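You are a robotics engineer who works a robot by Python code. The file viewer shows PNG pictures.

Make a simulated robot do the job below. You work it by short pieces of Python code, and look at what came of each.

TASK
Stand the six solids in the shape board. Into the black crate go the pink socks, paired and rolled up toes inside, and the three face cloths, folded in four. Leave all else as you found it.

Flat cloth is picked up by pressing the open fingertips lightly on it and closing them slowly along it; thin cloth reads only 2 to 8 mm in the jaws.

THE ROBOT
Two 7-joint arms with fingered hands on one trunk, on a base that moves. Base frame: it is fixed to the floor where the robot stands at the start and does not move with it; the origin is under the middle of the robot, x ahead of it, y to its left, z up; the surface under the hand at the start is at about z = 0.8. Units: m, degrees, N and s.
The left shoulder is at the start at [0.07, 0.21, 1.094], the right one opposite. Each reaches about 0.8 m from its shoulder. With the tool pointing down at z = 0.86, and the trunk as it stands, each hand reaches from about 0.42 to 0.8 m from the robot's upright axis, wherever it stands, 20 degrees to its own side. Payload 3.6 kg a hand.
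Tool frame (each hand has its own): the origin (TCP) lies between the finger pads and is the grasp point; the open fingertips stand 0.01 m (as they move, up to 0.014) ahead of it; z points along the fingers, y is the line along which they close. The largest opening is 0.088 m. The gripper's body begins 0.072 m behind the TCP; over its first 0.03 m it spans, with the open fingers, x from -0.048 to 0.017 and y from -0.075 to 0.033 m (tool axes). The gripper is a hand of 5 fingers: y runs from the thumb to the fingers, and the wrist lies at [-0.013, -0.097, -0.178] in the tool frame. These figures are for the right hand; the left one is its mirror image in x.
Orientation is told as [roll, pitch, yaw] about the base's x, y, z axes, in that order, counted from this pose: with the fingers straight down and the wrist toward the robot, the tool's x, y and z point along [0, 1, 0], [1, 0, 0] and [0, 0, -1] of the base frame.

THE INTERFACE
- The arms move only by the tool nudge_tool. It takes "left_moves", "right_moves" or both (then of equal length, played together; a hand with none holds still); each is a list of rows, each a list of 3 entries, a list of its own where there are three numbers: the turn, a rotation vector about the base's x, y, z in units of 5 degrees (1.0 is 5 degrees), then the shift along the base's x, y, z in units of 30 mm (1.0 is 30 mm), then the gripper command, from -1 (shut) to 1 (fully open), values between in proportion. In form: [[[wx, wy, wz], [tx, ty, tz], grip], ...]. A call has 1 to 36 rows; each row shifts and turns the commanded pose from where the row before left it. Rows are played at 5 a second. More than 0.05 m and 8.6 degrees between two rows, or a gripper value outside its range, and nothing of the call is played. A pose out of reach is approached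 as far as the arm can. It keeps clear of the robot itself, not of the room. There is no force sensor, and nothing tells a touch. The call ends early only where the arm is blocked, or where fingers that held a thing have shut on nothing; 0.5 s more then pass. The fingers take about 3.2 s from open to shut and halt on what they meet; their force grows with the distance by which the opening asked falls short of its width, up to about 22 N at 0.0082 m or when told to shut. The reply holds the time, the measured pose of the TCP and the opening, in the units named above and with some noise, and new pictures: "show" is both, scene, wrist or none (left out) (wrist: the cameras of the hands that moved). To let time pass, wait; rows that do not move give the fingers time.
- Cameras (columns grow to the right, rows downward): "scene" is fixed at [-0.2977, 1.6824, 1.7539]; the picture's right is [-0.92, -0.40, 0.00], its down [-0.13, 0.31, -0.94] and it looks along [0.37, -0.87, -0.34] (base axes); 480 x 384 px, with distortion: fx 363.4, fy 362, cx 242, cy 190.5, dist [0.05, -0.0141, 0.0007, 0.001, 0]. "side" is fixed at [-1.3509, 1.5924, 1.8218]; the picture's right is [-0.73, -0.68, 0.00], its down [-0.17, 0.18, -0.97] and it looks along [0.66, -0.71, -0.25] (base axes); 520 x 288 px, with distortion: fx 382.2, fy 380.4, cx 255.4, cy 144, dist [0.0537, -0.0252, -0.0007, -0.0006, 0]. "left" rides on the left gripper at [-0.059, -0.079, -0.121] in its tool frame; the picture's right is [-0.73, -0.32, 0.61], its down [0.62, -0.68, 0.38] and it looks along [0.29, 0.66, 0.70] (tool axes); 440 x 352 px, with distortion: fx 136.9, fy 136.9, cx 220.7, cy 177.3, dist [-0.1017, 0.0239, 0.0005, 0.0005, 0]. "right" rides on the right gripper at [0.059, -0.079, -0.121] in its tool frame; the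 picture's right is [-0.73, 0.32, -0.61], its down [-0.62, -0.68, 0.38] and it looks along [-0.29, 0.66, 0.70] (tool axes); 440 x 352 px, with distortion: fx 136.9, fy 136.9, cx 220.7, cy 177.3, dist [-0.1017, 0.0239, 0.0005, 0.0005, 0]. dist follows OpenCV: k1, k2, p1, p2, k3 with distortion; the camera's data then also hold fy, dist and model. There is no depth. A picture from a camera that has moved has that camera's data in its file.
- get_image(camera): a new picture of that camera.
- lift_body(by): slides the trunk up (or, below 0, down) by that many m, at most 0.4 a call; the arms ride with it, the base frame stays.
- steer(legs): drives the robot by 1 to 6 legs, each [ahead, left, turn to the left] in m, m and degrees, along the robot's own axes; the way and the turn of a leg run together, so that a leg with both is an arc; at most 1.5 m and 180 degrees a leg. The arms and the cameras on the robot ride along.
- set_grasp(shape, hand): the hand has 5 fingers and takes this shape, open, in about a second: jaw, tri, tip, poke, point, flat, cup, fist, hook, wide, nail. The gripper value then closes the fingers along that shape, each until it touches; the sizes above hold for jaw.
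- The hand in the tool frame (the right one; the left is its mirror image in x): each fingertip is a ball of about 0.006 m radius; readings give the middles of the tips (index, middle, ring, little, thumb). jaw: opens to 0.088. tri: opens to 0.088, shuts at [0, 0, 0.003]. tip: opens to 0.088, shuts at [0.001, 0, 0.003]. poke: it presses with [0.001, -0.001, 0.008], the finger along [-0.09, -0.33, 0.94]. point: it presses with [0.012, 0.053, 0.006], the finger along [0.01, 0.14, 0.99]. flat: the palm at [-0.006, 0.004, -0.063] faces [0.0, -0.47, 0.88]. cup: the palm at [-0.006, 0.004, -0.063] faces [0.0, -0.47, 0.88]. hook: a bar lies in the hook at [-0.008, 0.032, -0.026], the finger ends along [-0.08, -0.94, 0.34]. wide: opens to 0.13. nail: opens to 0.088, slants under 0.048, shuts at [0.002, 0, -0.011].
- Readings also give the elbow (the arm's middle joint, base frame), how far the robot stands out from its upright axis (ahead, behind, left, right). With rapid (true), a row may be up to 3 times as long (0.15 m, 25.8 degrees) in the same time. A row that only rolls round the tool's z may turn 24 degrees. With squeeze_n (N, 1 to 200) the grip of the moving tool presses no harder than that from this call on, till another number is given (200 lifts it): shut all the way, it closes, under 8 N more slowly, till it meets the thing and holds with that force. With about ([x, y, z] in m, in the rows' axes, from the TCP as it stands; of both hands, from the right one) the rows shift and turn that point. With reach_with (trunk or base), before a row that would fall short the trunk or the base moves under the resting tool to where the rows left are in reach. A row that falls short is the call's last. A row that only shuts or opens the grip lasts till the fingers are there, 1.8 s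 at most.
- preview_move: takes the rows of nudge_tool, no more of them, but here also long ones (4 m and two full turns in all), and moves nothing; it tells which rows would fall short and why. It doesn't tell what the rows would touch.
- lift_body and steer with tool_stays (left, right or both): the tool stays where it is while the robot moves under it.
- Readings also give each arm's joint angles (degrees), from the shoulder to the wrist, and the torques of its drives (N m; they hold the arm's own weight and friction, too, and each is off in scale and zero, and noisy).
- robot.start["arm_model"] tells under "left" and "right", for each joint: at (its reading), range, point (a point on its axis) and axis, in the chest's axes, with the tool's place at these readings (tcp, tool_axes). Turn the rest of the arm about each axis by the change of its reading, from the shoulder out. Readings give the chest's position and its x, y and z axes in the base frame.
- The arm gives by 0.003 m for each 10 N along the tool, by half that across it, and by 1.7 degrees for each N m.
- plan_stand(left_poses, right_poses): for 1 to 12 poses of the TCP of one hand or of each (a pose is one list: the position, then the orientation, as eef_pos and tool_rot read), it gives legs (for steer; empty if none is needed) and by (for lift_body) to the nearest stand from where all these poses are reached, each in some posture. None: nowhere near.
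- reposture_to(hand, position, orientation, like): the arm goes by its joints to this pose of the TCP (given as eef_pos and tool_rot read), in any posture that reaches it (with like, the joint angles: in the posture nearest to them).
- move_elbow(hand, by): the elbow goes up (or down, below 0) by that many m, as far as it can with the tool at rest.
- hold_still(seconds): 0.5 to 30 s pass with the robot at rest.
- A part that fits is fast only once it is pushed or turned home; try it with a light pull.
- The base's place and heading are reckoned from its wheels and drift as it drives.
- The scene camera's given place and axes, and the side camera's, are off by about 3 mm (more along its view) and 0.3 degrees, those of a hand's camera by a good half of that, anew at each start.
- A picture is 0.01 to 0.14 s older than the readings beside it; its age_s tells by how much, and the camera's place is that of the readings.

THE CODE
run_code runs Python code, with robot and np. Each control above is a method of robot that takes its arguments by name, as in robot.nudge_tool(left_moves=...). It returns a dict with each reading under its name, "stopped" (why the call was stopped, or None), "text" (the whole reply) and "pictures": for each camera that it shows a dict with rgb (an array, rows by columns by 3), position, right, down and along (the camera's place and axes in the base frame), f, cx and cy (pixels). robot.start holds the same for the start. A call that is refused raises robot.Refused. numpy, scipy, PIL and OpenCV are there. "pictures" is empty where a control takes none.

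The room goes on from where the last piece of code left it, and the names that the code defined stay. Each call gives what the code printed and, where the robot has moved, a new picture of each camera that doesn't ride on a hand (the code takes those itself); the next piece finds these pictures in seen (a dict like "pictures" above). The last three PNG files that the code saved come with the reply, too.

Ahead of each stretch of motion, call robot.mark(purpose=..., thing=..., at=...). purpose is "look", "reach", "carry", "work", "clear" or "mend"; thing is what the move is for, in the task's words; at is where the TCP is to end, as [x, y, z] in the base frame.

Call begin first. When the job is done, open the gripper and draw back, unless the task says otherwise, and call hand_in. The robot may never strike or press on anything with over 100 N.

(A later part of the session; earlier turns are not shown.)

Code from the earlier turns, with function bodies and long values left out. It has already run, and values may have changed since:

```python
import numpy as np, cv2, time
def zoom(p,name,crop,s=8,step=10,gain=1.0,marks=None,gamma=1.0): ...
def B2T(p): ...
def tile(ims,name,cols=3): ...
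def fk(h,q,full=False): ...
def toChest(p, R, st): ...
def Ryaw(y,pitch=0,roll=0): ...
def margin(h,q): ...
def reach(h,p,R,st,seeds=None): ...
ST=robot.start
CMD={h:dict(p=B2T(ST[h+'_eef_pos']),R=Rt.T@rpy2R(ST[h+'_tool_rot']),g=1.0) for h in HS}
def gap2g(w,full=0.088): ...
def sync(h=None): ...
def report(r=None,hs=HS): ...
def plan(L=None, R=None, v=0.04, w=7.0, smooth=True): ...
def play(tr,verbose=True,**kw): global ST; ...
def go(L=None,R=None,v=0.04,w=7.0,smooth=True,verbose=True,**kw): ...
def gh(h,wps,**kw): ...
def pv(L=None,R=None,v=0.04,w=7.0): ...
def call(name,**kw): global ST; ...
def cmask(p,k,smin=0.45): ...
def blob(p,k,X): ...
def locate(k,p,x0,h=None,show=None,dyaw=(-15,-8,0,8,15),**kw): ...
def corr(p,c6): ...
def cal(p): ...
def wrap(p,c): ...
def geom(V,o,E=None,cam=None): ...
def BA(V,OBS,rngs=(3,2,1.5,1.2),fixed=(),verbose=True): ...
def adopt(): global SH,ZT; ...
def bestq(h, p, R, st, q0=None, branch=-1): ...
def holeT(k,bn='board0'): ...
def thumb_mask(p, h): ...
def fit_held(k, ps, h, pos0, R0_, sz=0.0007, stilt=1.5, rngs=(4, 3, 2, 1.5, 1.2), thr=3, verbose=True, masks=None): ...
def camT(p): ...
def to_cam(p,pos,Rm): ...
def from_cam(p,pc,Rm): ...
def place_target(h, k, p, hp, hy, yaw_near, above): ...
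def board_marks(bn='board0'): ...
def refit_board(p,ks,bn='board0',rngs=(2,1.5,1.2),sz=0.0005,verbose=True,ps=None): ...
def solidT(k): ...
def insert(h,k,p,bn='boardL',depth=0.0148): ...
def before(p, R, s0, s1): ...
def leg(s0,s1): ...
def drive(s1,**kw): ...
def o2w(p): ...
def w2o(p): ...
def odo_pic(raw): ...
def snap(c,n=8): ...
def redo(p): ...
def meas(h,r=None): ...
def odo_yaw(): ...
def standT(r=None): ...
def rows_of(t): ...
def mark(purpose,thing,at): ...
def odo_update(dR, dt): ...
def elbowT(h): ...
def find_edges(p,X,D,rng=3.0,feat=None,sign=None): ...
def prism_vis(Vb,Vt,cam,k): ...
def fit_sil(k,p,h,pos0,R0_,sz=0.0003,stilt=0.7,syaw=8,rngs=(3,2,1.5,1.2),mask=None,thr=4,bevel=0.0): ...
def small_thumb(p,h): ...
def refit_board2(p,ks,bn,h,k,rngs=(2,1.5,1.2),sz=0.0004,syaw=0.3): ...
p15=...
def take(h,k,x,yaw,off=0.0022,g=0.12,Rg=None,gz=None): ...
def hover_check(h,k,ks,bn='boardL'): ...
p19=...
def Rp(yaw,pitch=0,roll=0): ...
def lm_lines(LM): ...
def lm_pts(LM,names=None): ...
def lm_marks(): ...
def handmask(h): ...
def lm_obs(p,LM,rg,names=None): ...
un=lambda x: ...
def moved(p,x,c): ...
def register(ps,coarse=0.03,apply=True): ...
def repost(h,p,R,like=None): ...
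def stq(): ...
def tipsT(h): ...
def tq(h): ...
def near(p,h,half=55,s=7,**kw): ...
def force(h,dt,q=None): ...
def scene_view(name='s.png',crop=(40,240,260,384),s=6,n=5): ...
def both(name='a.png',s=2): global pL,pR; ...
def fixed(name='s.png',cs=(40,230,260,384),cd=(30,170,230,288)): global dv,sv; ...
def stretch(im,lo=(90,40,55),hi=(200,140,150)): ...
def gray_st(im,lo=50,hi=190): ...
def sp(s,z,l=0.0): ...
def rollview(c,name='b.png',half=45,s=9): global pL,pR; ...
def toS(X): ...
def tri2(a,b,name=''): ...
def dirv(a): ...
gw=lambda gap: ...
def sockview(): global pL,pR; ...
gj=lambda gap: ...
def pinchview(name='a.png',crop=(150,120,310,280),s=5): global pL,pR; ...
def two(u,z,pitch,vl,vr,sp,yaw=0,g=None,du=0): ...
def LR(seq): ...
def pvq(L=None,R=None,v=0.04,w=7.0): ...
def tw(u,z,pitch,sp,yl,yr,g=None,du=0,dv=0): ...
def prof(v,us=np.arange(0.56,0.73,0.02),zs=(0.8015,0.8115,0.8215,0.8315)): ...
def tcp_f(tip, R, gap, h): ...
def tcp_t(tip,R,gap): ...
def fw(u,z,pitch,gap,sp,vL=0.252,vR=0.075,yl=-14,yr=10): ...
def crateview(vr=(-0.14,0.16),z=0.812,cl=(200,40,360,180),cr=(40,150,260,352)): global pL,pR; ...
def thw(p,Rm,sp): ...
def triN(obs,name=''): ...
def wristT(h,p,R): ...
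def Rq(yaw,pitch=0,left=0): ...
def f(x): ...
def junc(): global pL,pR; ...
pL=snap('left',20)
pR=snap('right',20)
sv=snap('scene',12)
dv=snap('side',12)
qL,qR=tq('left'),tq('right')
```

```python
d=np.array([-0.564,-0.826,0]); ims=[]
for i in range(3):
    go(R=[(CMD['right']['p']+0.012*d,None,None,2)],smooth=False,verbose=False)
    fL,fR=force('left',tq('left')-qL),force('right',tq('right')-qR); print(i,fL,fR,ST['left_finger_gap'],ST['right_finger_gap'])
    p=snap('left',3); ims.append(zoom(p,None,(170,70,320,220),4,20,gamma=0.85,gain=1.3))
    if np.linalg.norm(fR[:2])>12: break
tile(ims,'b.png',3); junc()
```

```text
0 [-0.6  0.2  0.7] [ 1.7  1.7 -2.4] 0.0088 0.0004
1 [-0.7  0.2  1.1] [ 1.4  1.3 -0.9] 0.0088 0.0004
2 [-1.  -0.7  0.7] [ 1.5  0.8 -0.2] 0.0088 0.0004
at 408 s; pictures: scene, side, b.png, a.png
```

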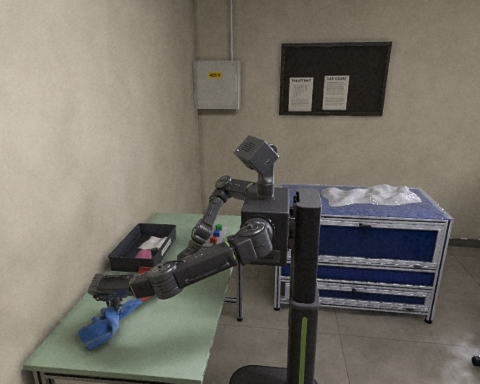

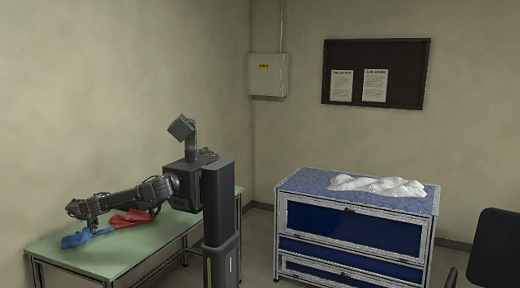

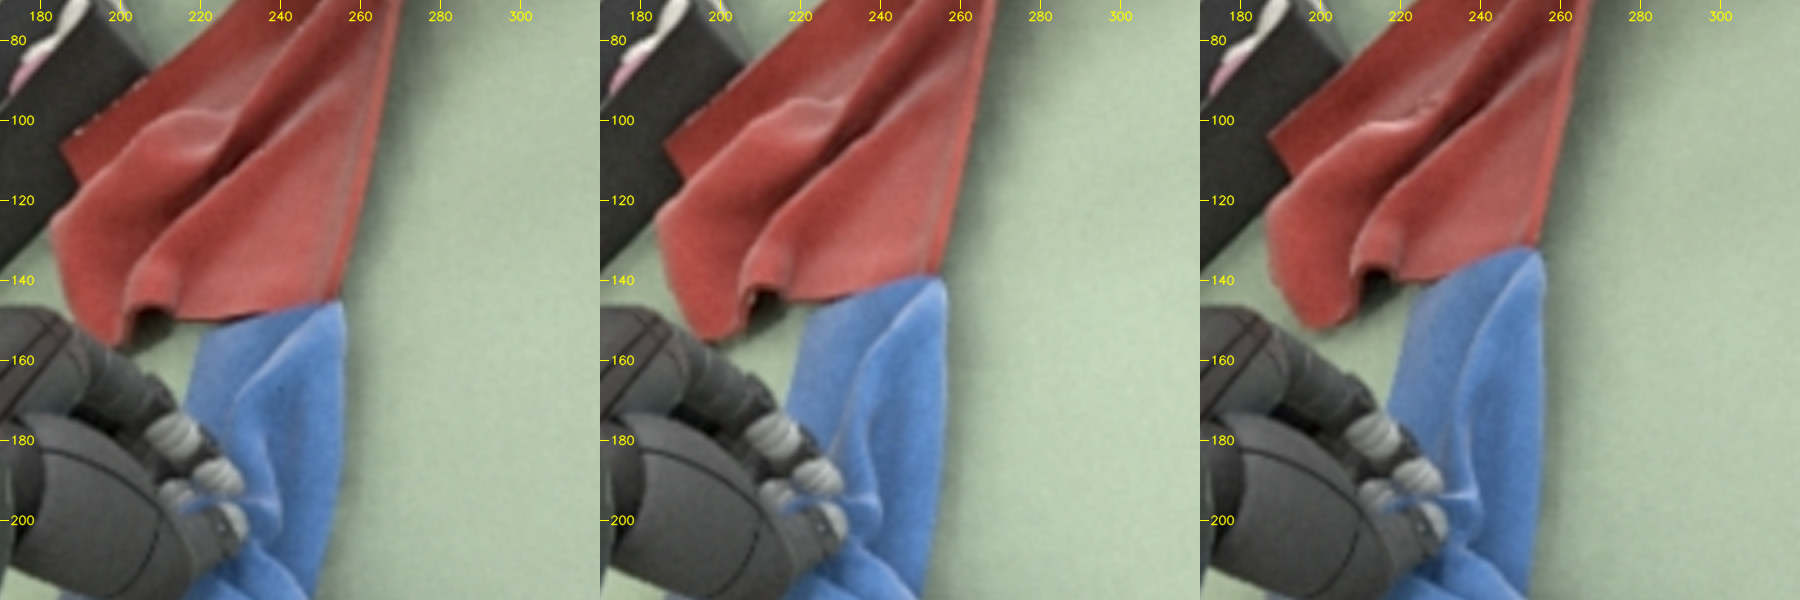

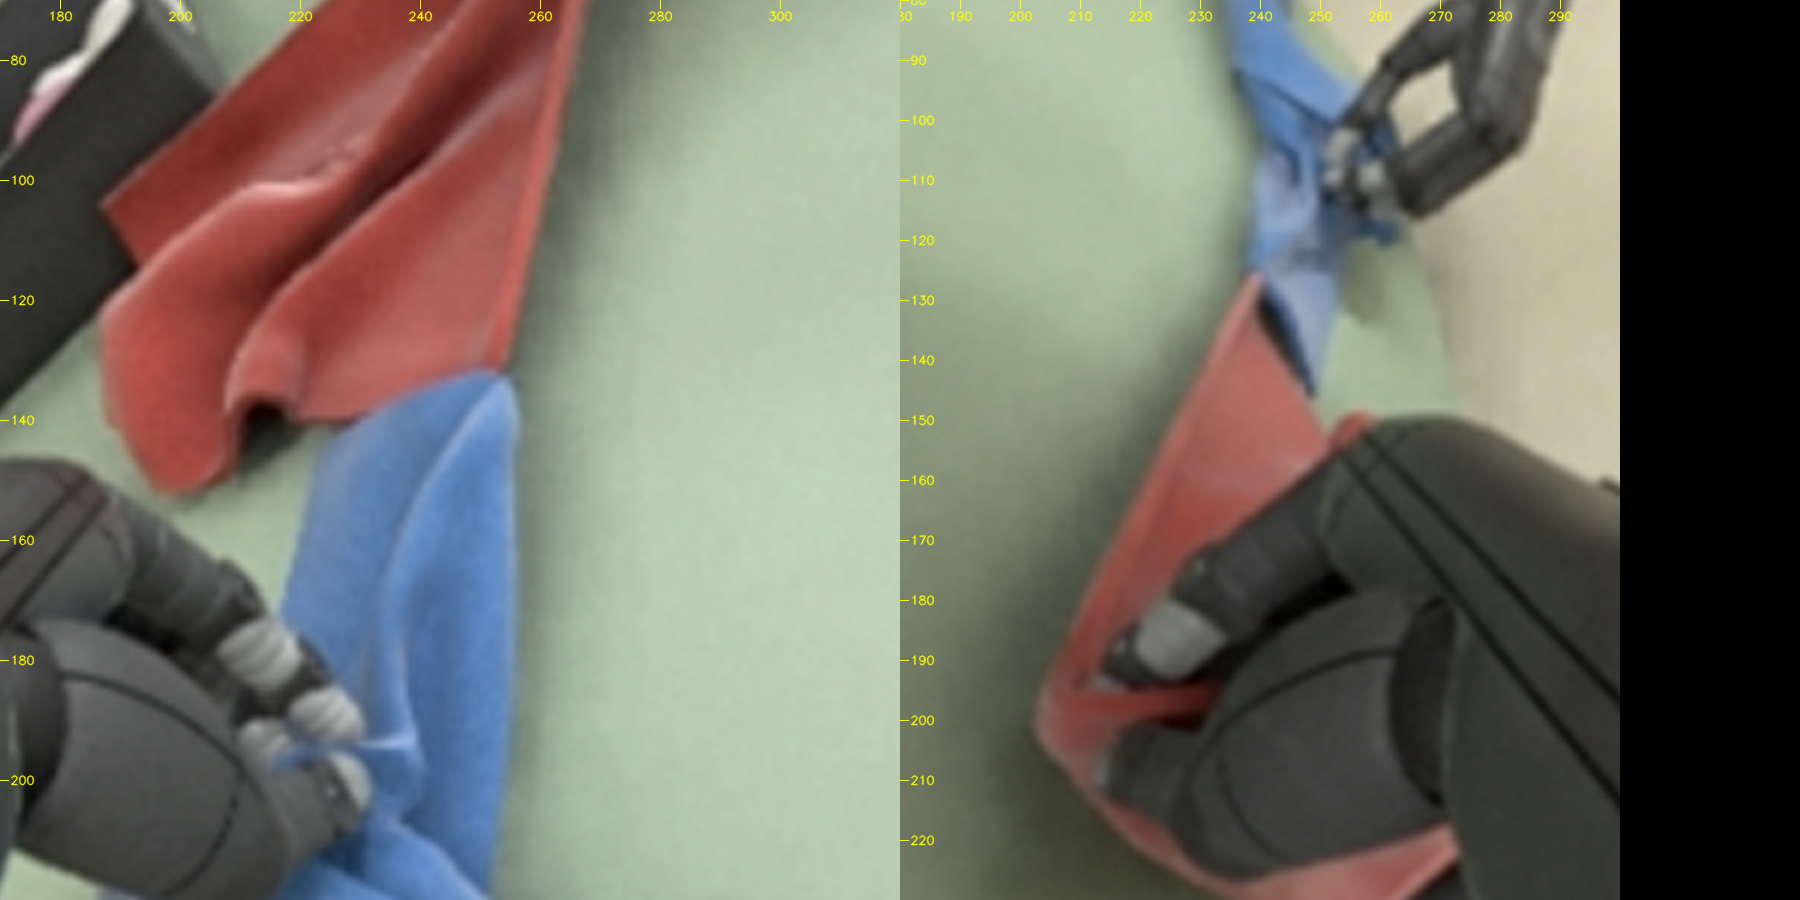

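```python
ims=[]; last=0
for i in range(6):
    go(R=[(CMD['right']['p']+0.008*d,None,None,1)],smooth=False,verbose=False)
    fL,fR=force('left',tq('left')-qL),force('right',tq('right')-qR); print(i,fL,fR,ST['left_finger_gap'],ST['right_finger_gap'])
    p=snap('left',3); ims.append(zoom(p,None,(170,70,320,220),4,20,gamma=0.85,gain=1.3))
    F=np.linalg.norm(fL[:2])
    if F>10 or F<last-1.5: break
    last=F
tile(ims,'b.png',3); junc(); report()
```

```text
0 [-1.5 -1.5  0.6] [1.7 1.4 0.5] 0.0088 0.0004
1 [-2.4 -1.9  1.3] [1.7 1.5 1.7] 0.0088 0.0004
2 [-3.  -2.8  1. ] [2.4 2.4 1.8] 0.0088 0.0004
3 [-4.1 -3.9  1.7] [ 5.4  5.6 -1.3] 0.0084 0.0
4 [-4.9 -5.1  1.4] [ 6.2  6.2 -1.2] 0.0084 0.0
5 [-6.2 -6.6  1.5] [6.6 6.9 0.4] 0.0084 0.0
t 412.8 stopped: None chest [0.207 0.4   1.192]
  left T [0.8179 0.5754 0.8353] rpy [ -0.1  -0.2 -80.2] err mm [-2.1 -3.6  0.3] gap 0.0084 q [72.4, 29.1, -91.8, 50.1, 122.7, -57.3, -75.8]
  right T [0.6019 0.2581 0.8457] rpy [-10.2  -0.6  55. ] err mm [1.3 1.5 0.7] gap 0.0 q [84.2, 62.2, -122.7, 131.8, 23.4, -37.8, 43.9]
at 413 s; pictures: scene, side, b.png, a.png
```

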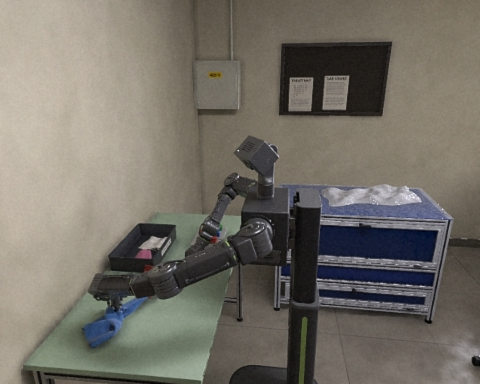

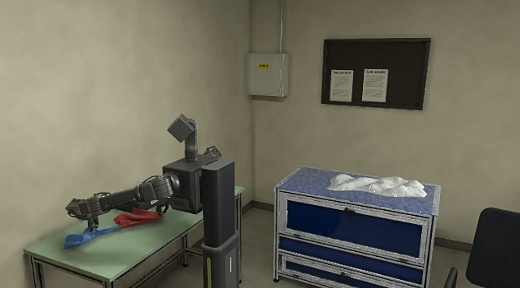

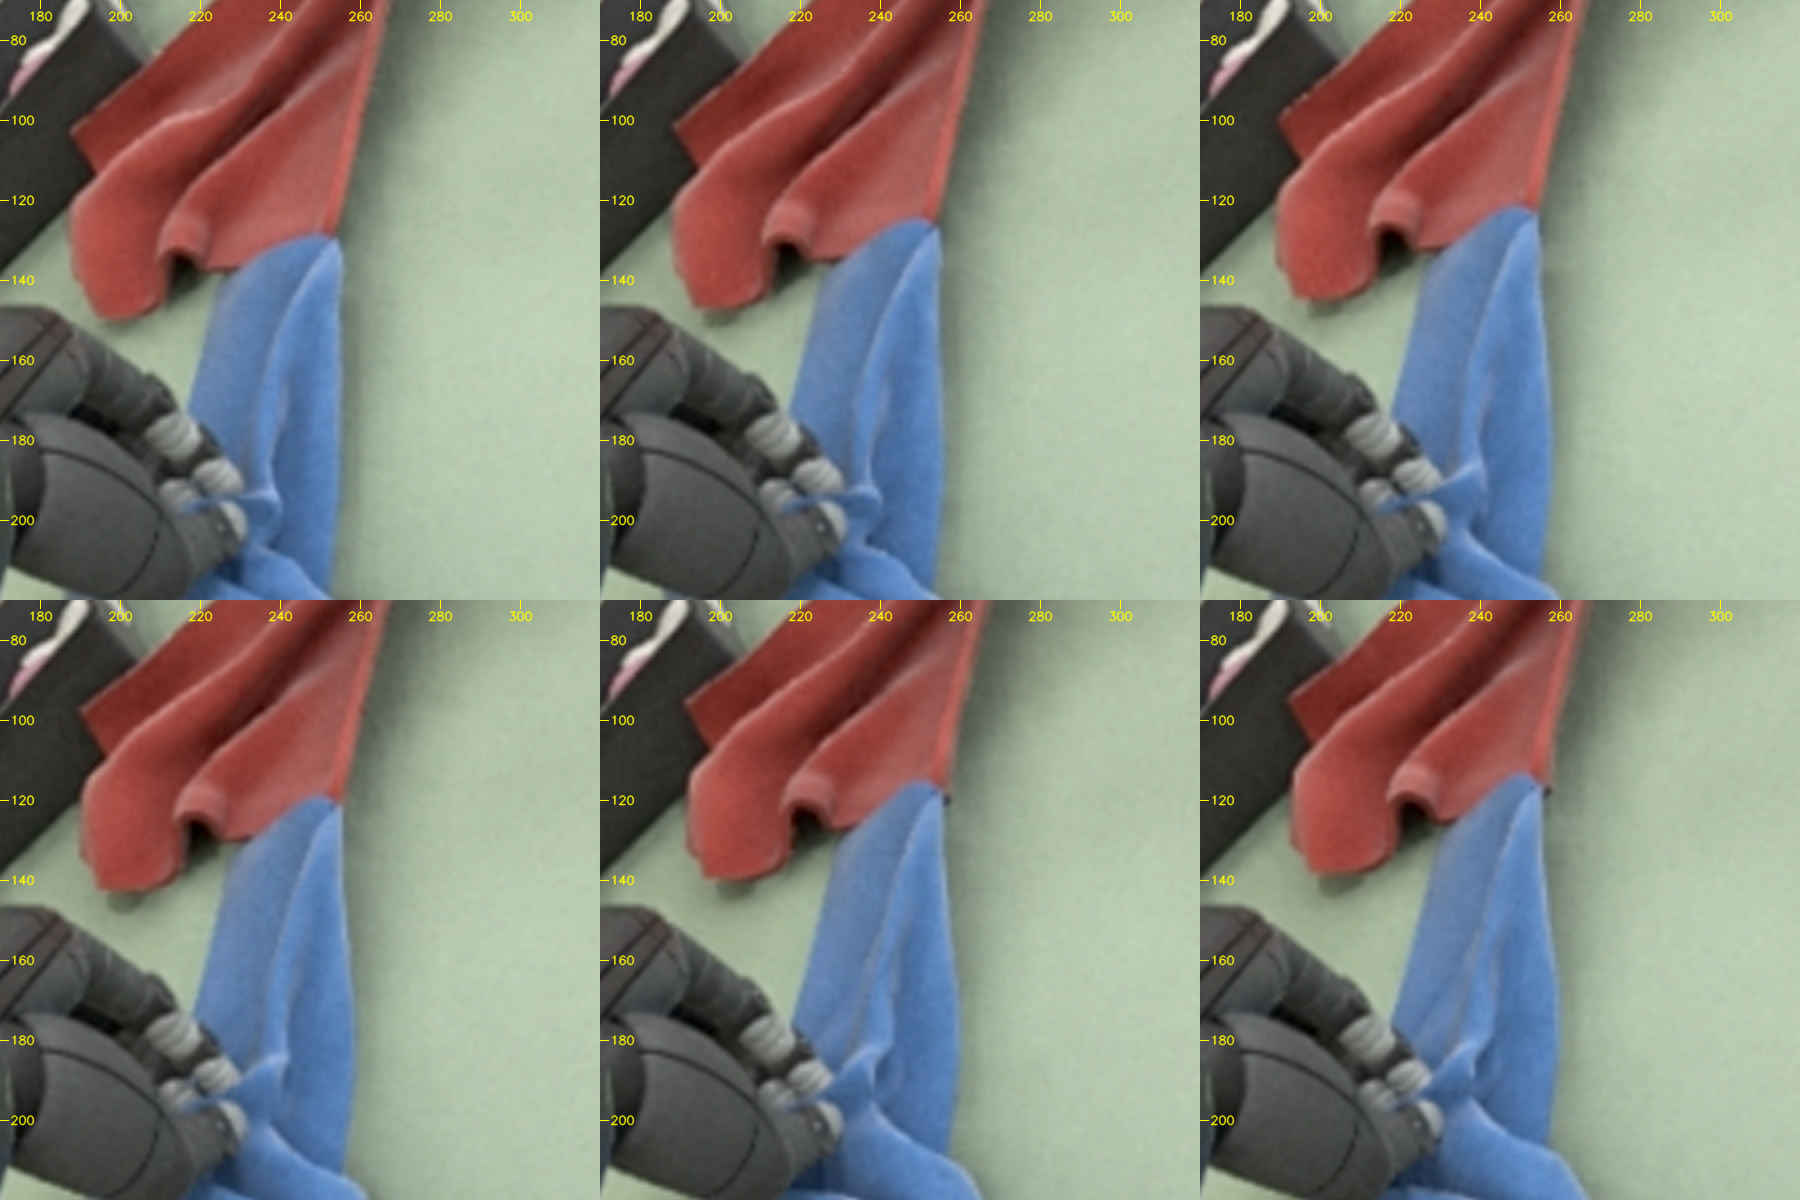

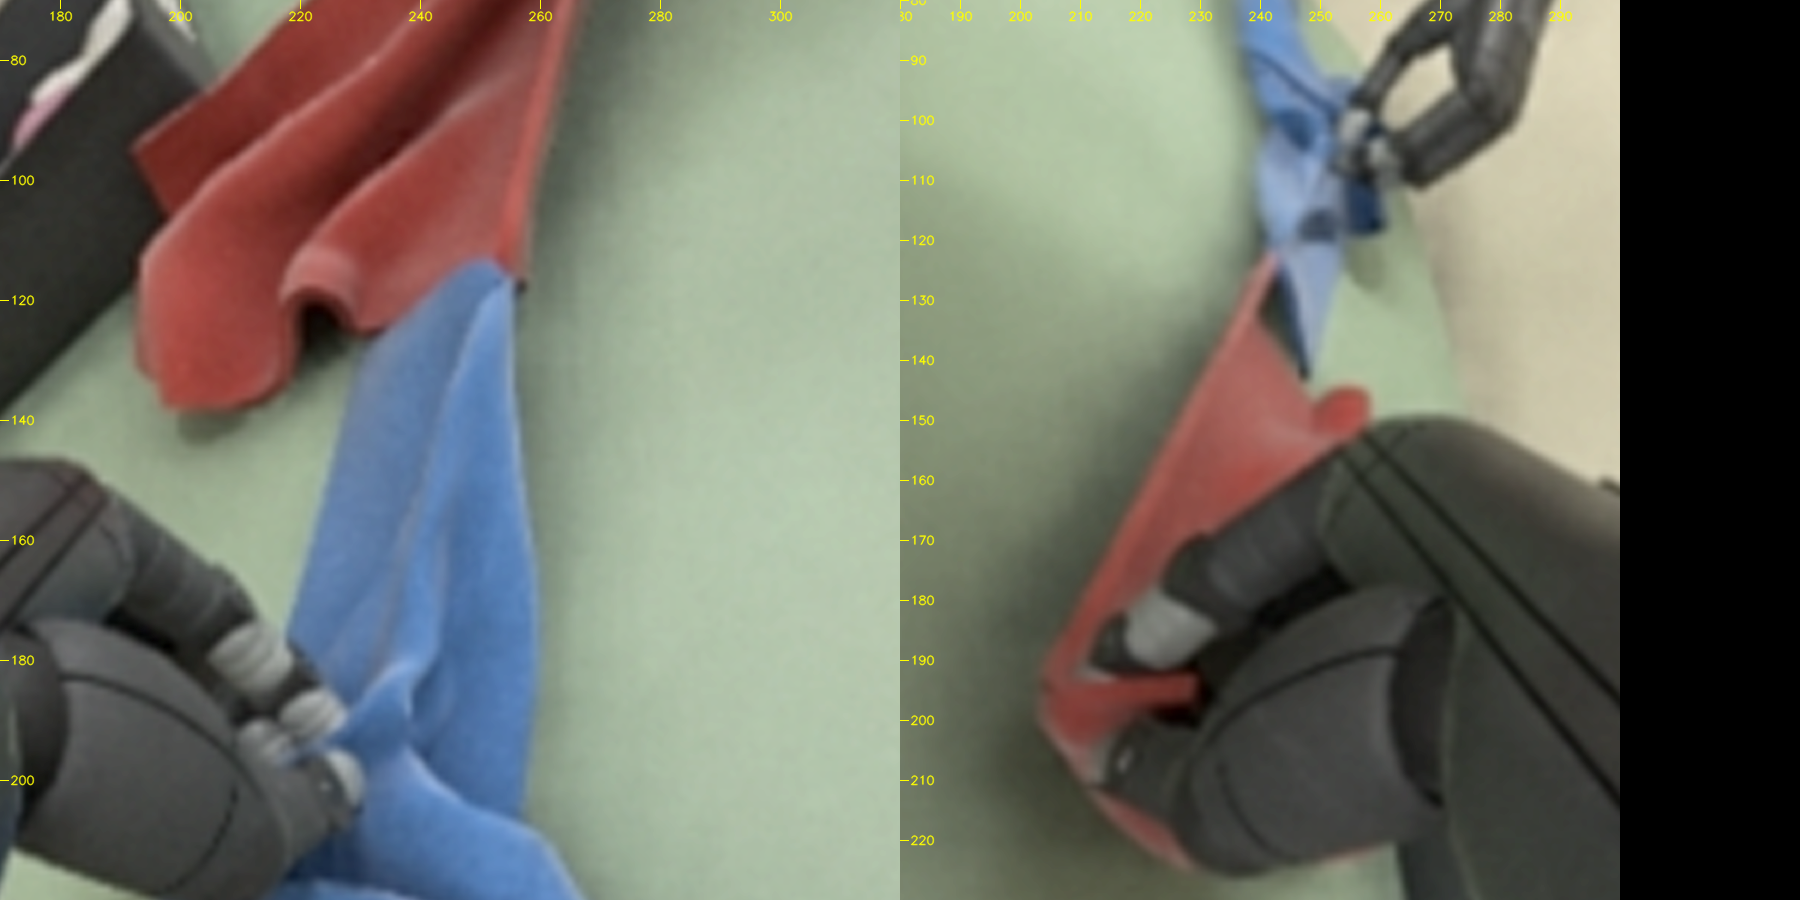

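```python
pL=snap('left',25); pR=snap('right',25)
tile([zoom(pL,None,(232,98,272,138),22,5,gamma=0.9,gain=1.3),zoom(pR,None,(226,108,266,150),22,5,gamma=0.9,gain=1.3)],'a.png',2)
J=tri2((242.5,122),(254,116),'junction'); print(np.linalg.norm(J-meas('right')[0]),np.linalg.norm(J-meas('left')[0]))
tile([zoom(p19,None,(195,150,245,200),18,5,gain=1.3,gamma=0.85),zoom(p15,None,(145,275,195,325),18,5,gain=1.3,gamma=0.85)],'b.png',2)
```

```text
junction T [0.7426 0.4652 0.8232] s,l,z [ 0.2377 -0.1655  0.8232] [array([-0.3, -0.1]), array([-0.6, -0.1])]
0.251375851220048 0.13405300589619745
at 413 s; pictures: a.png, b.png
```

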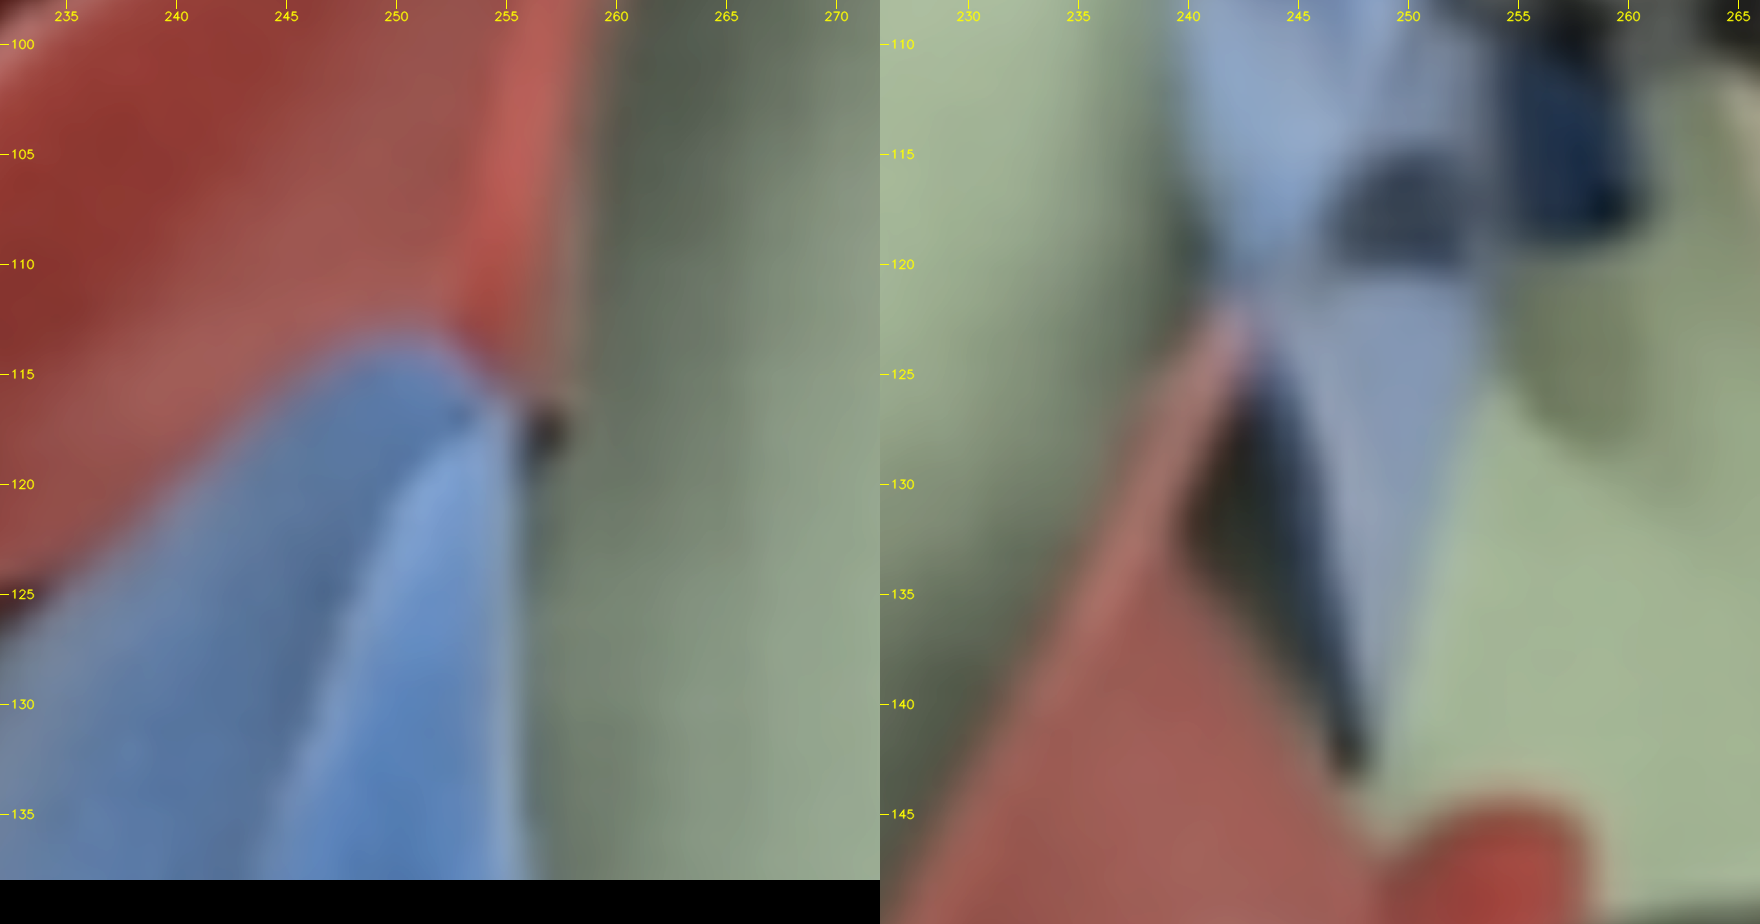

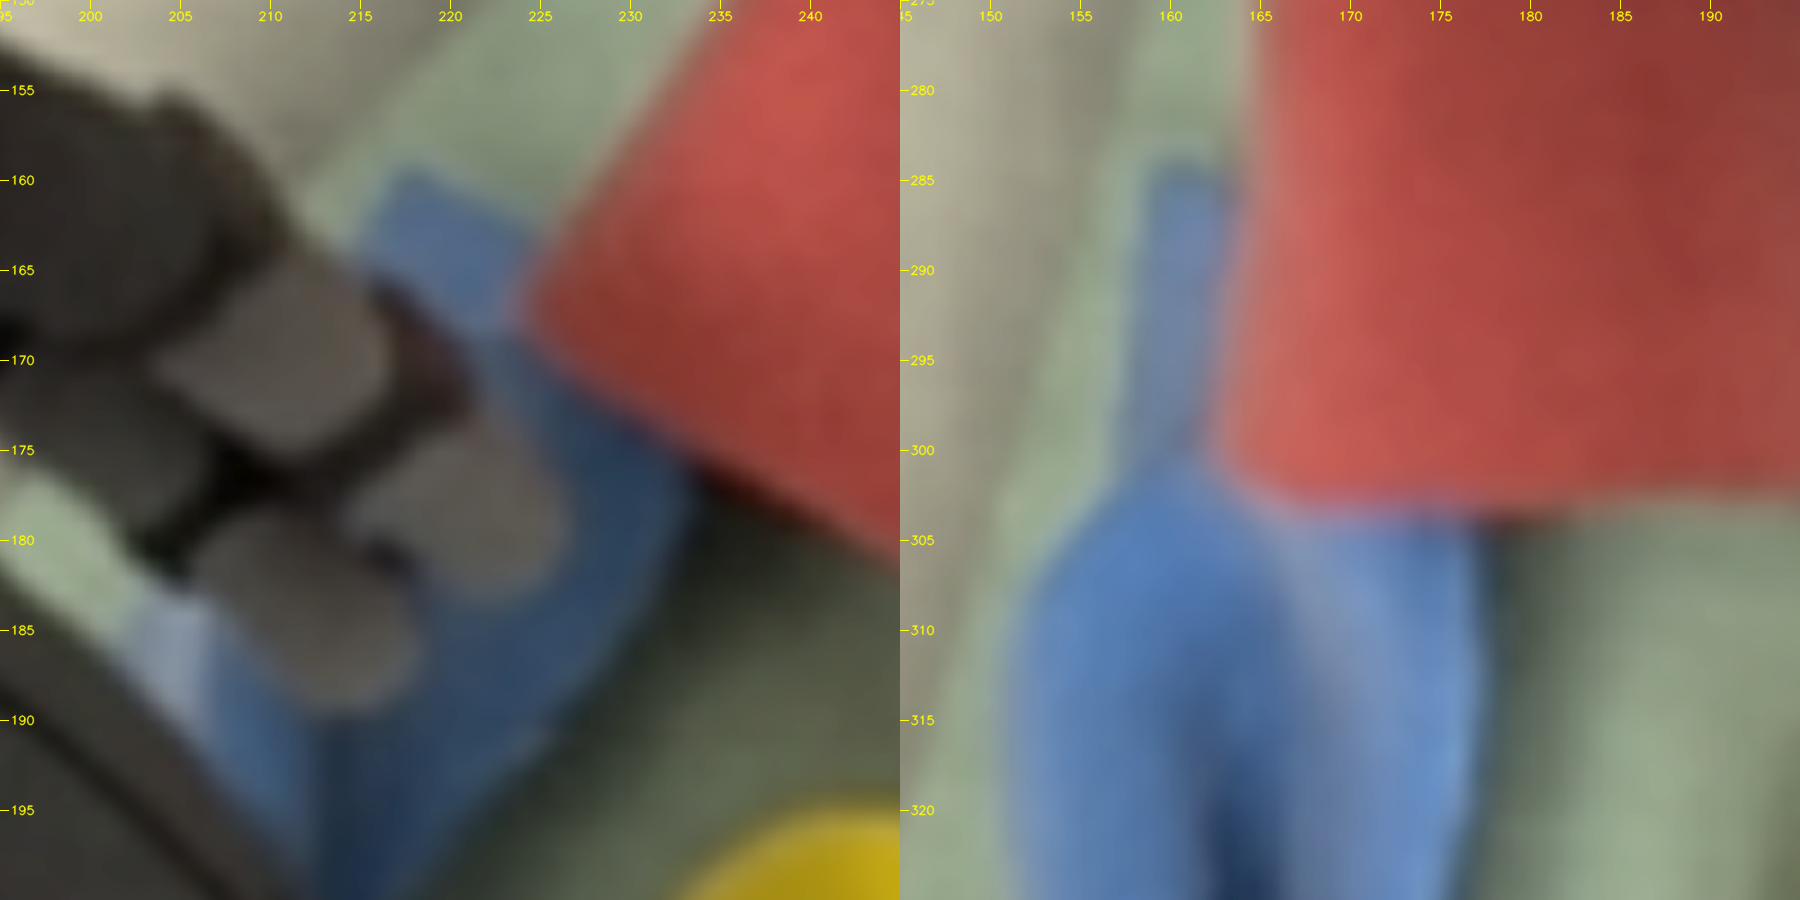

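```python
ims=[]; last=9
for i in range(6):
    try: go(R=[(CMD['right']['p']+0.007*d,None,None,1)],L=[(CMD['left']['p']+[0,0.003,0],None,None,1)],smooth=False,verbose=False)
    except RuntimeError: break
    fL,fR=force('left',tq('left')-qL),force('right',tq('right')-qR); print(i,fL,fR,ST['left_finger_gap'],ST['right_finger_gap'])
    p=snap('left',2); ims.append(zoom(p,None,(170,70,320,220),4,20,gamma=0.85,gain=1.3))
    F=np.linalg.norm(fL[:2])
    if F>19 or F<last-1.5: break
    last=F
if ims: tile(ims,'b.png',3)
junc(); report()
```

```text
0 [-7.4 -8.1  1.7] [ 8.7  9.1 -0.8] 0.008 0.0
1 [-8.1 -8.6  2.6] [8.6 9.5 0.4] 0.008 0.0
2 [-5.2 -6.3  0.5] [ 7.7  7.5 -1. ] 0.0064 0.0
t 415.4 stopped: None chest [0.208 0.401 1.192]
  left T [0.8179 0.5845 0.8348] rpy [ -0.1  -0.1 -80.2] err mm [-2.1 -3.5 -0.2] gap 0.0064 q [72.2, 29.8, -91.3, 49.7, 122.6, -58.0, -76.8]
  right T [0.5898 0.2406 0.8463] rpy [-10.2  -0.6  55. ] err mm [1.1 1.3 1.3] gap 0.0 q [84.5, 66.9, -124.2, 133.8, 22.9, -36.3, 41.3]
at 416 s; pictures: scene, side, b.png, a.png
```

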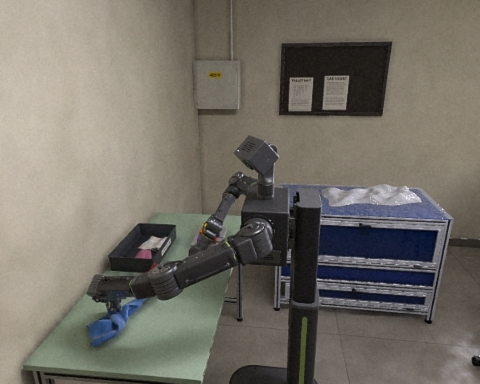

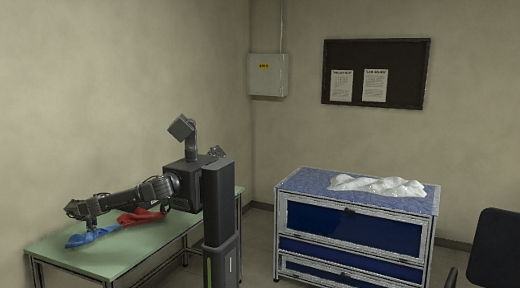

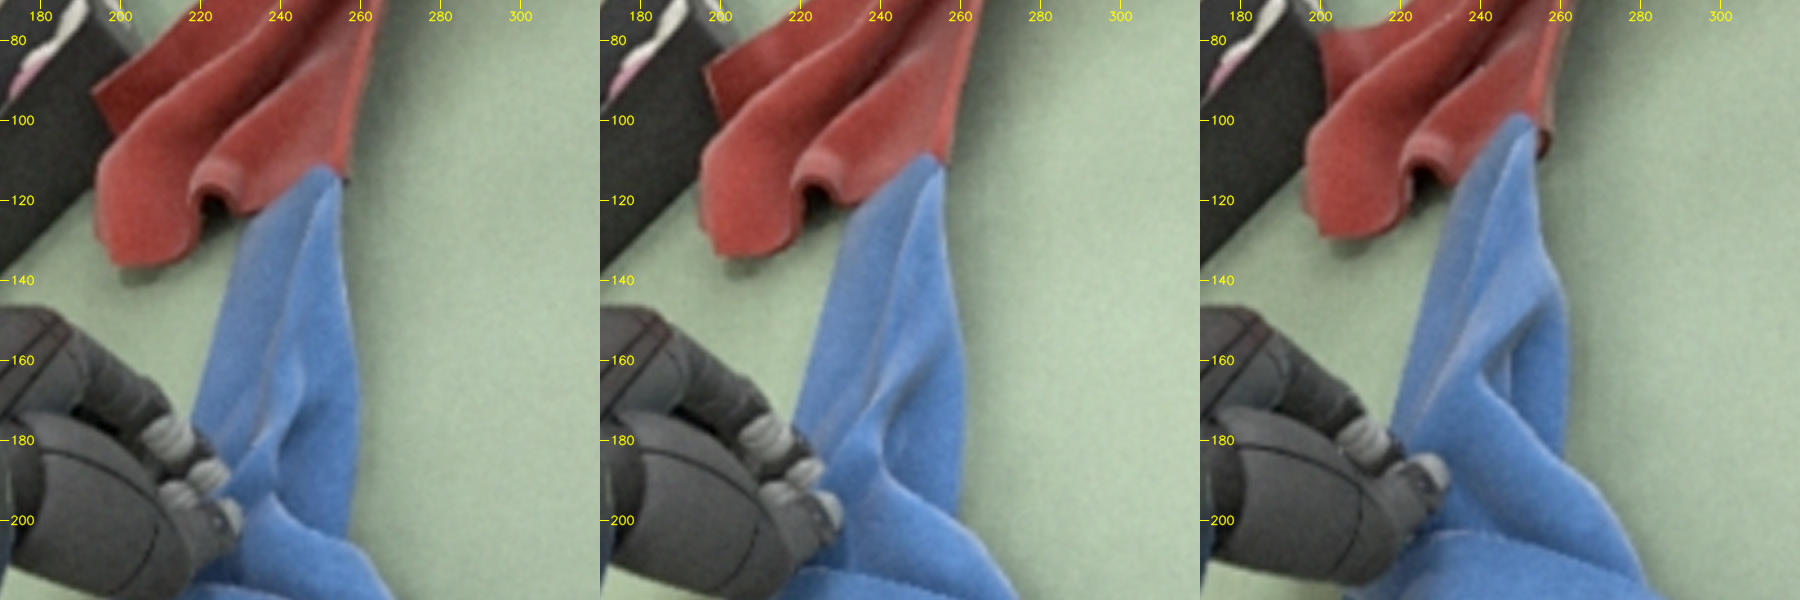

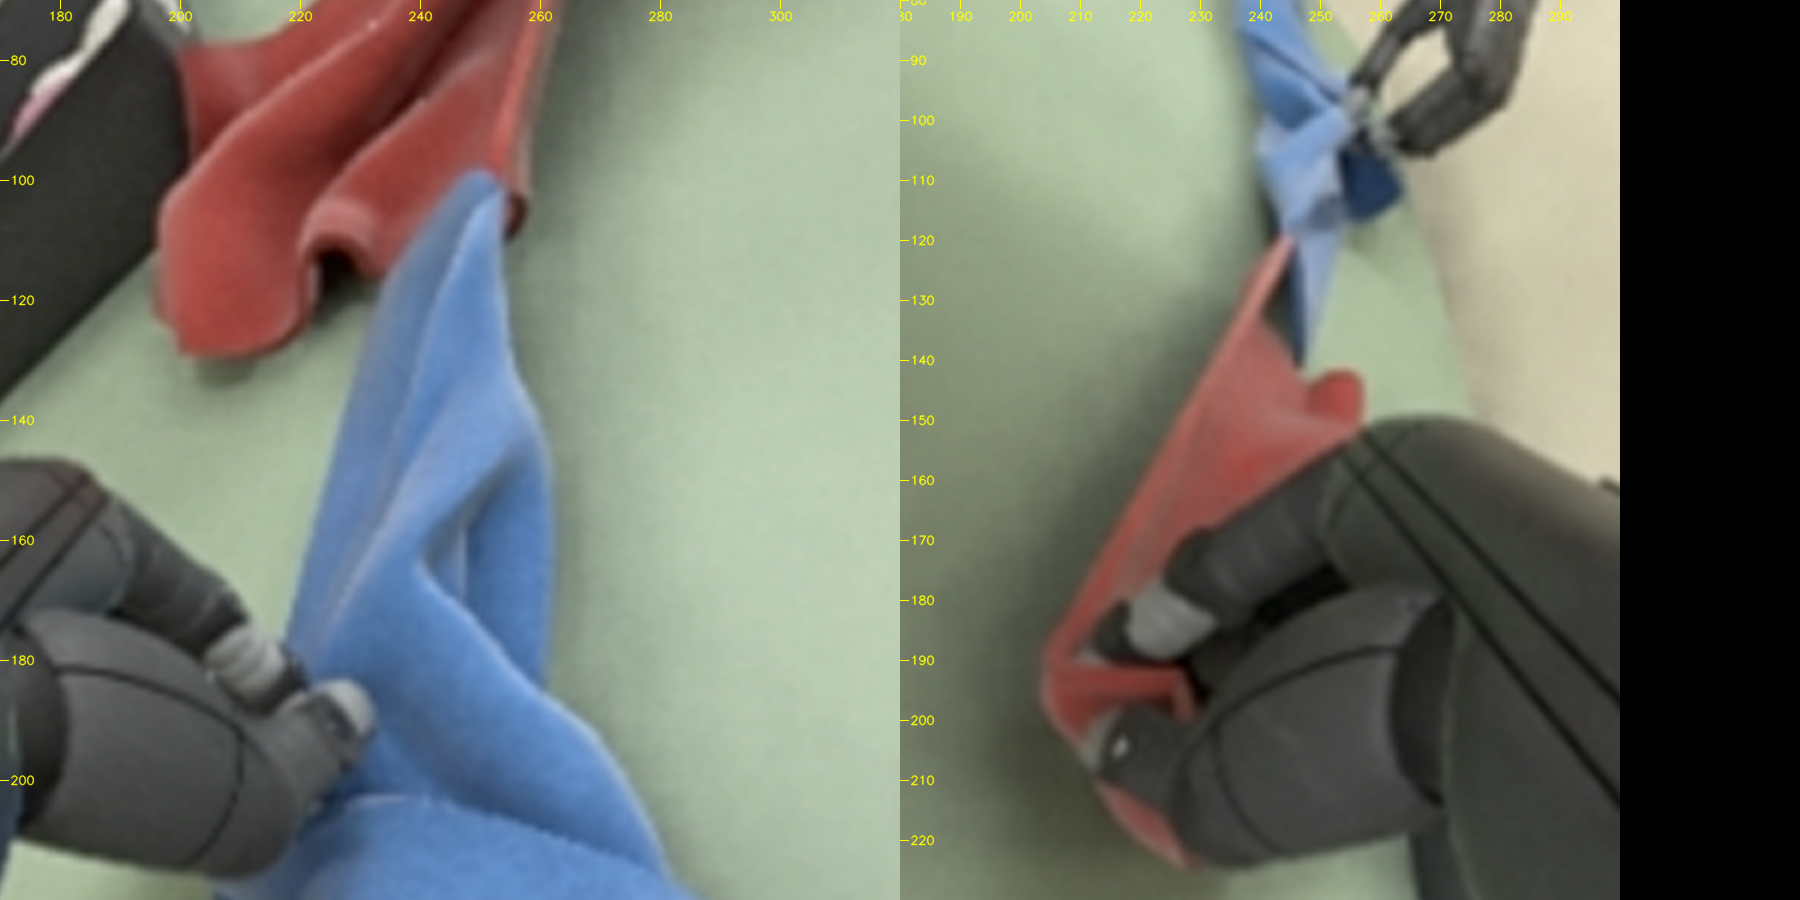

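```python
mark('mend','red face cloth',(0.70,0.36,1.17))
go(R=[((0.66,0.34,0.85),None,None,0.02)],L=[((0.815,0.575,0.83),None,None,0.02)],verbose=False)
go(L=[(None,None,gj(0.04),4)],smooth=False,verbose=False)
L=[((0.81,0.60,0.88),None,None,0.02),((0.80,0.62,0.90),Rq(-60),None,0.03),((0.80,0.58,0.90),Rq(-35),None,0.03)]
R=[((0.68,0.37,0.90),Rq(60,0,5),None,0.02),((0.70,0.41,1.05),Rq(70,-10,0),None,0.03),((0.70,0.42,1.17),Rq(75,-20,0),None,0.03)]
if pvq(L=L,R=R):
    go(L=L,R=R); both('a.png'); fixed('s.png',(60,170,220,360),(55,130,185,262))
```

```text
15 rows: every row is in reach
t 424.1 stopped: None chest [0.208 0.401 1.192]
  left T [0.7998 0.5792 0.9001] rpy [  0.1   0.1 -35.1] err mm [-0.2 -0.8  0.1] gap 0.0384 q [93.4, 43.3, -115.7, 90.5, 80.0, -30.6, 18.9]
  right T [0.7003 0.4203 1.1704] rpy [  0.3 -20.3  74.7] err mm [0.3 0.3 0.4] gap 0.0 q [110.4, 41.8, -95.3, 105.4, 121.2, -38.0, -17.0]
at 426 s; pictures: scene, side, a.png, s.png
```

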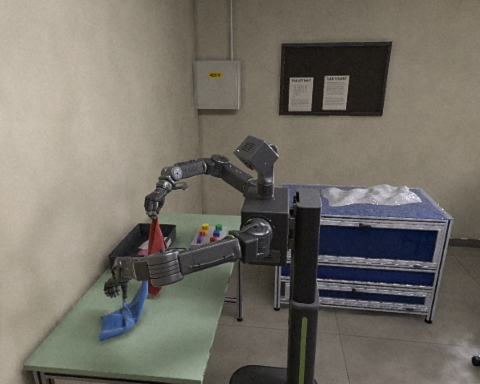

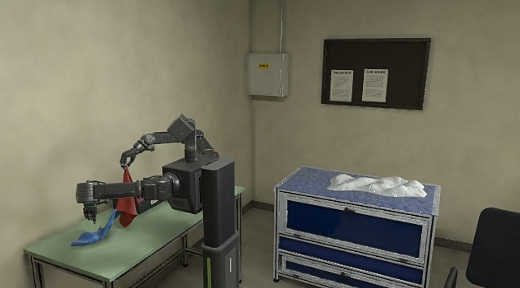

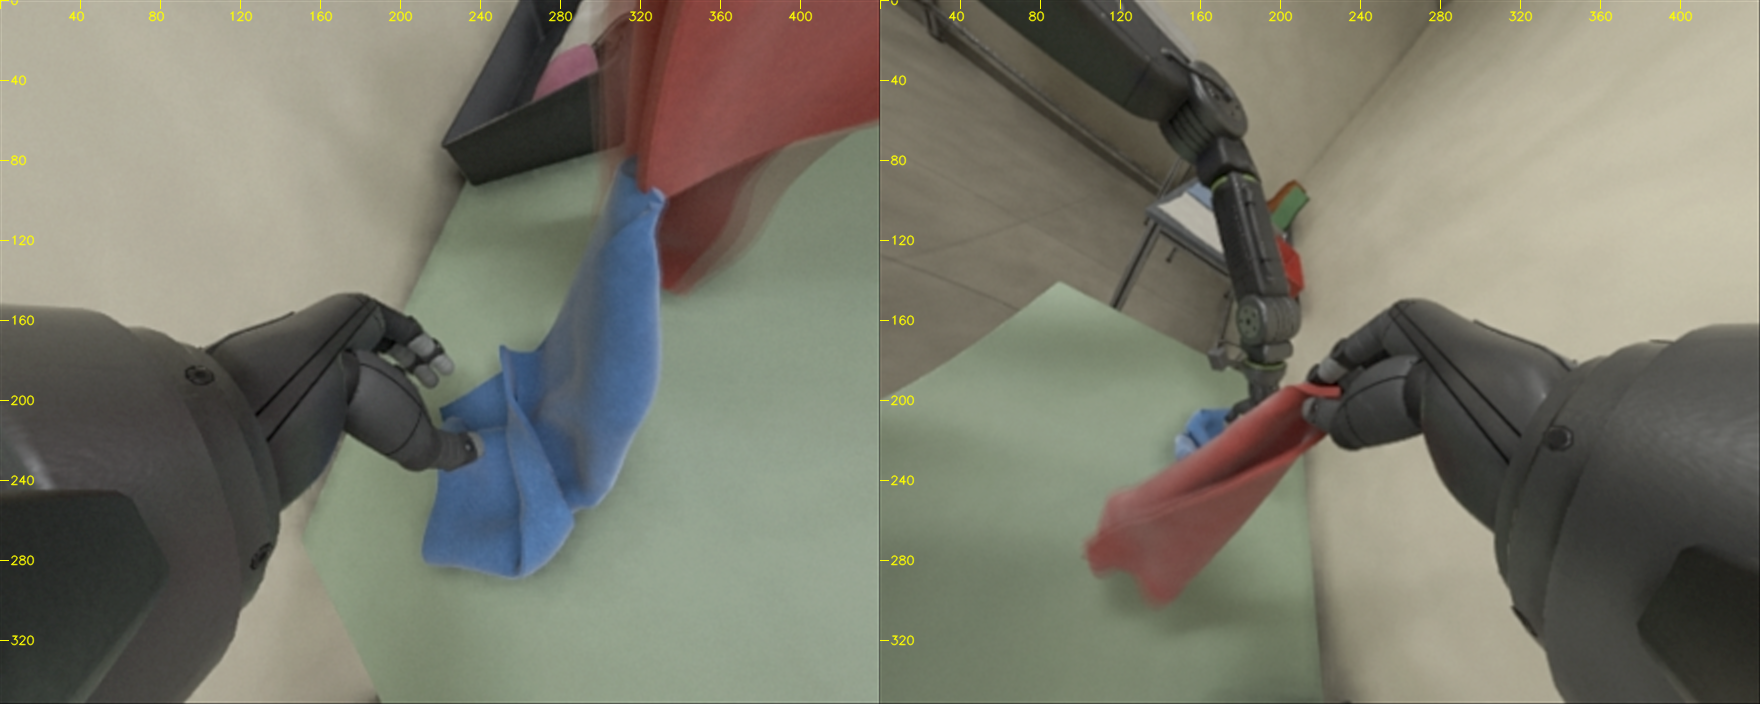

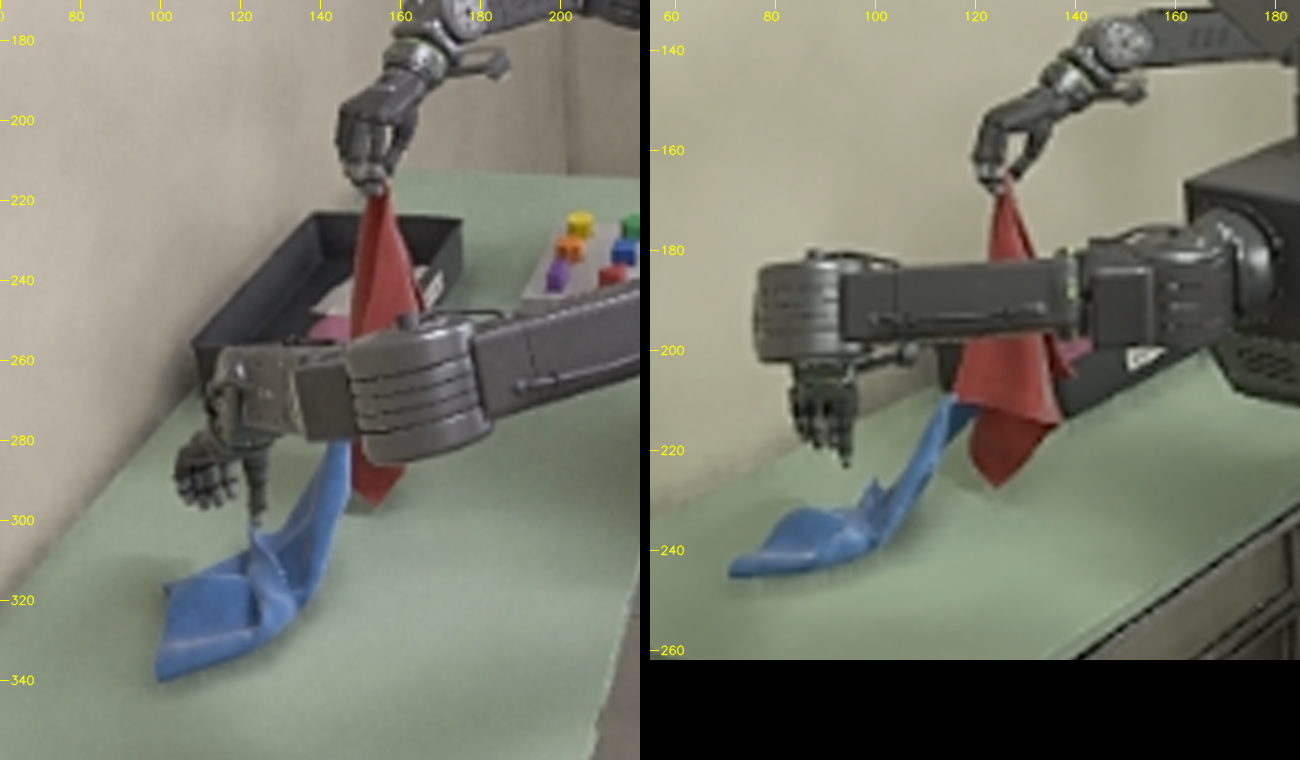

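```python
pL=snap('left',3); sv=snap('scene',4); dv=snap('side',4)
zoom(pL,'a.png',(295,65,360,130),15,5,gamma=0.9,gain=1.3)
J=triN([(pL,(330,96)),(dv,(116,209.5))],'J'); print(B2T(pL['position']),np.linalg.norm(J-B2T(pL['position'])))
```

```text
J [0.7179 0.4968 0.9464] [[-0.7, 2.0], [0.1, -0.2]]
[0.7001 0.5773 1.0212] 0.11134254037793409
at 426 s; pictures: a.png
```

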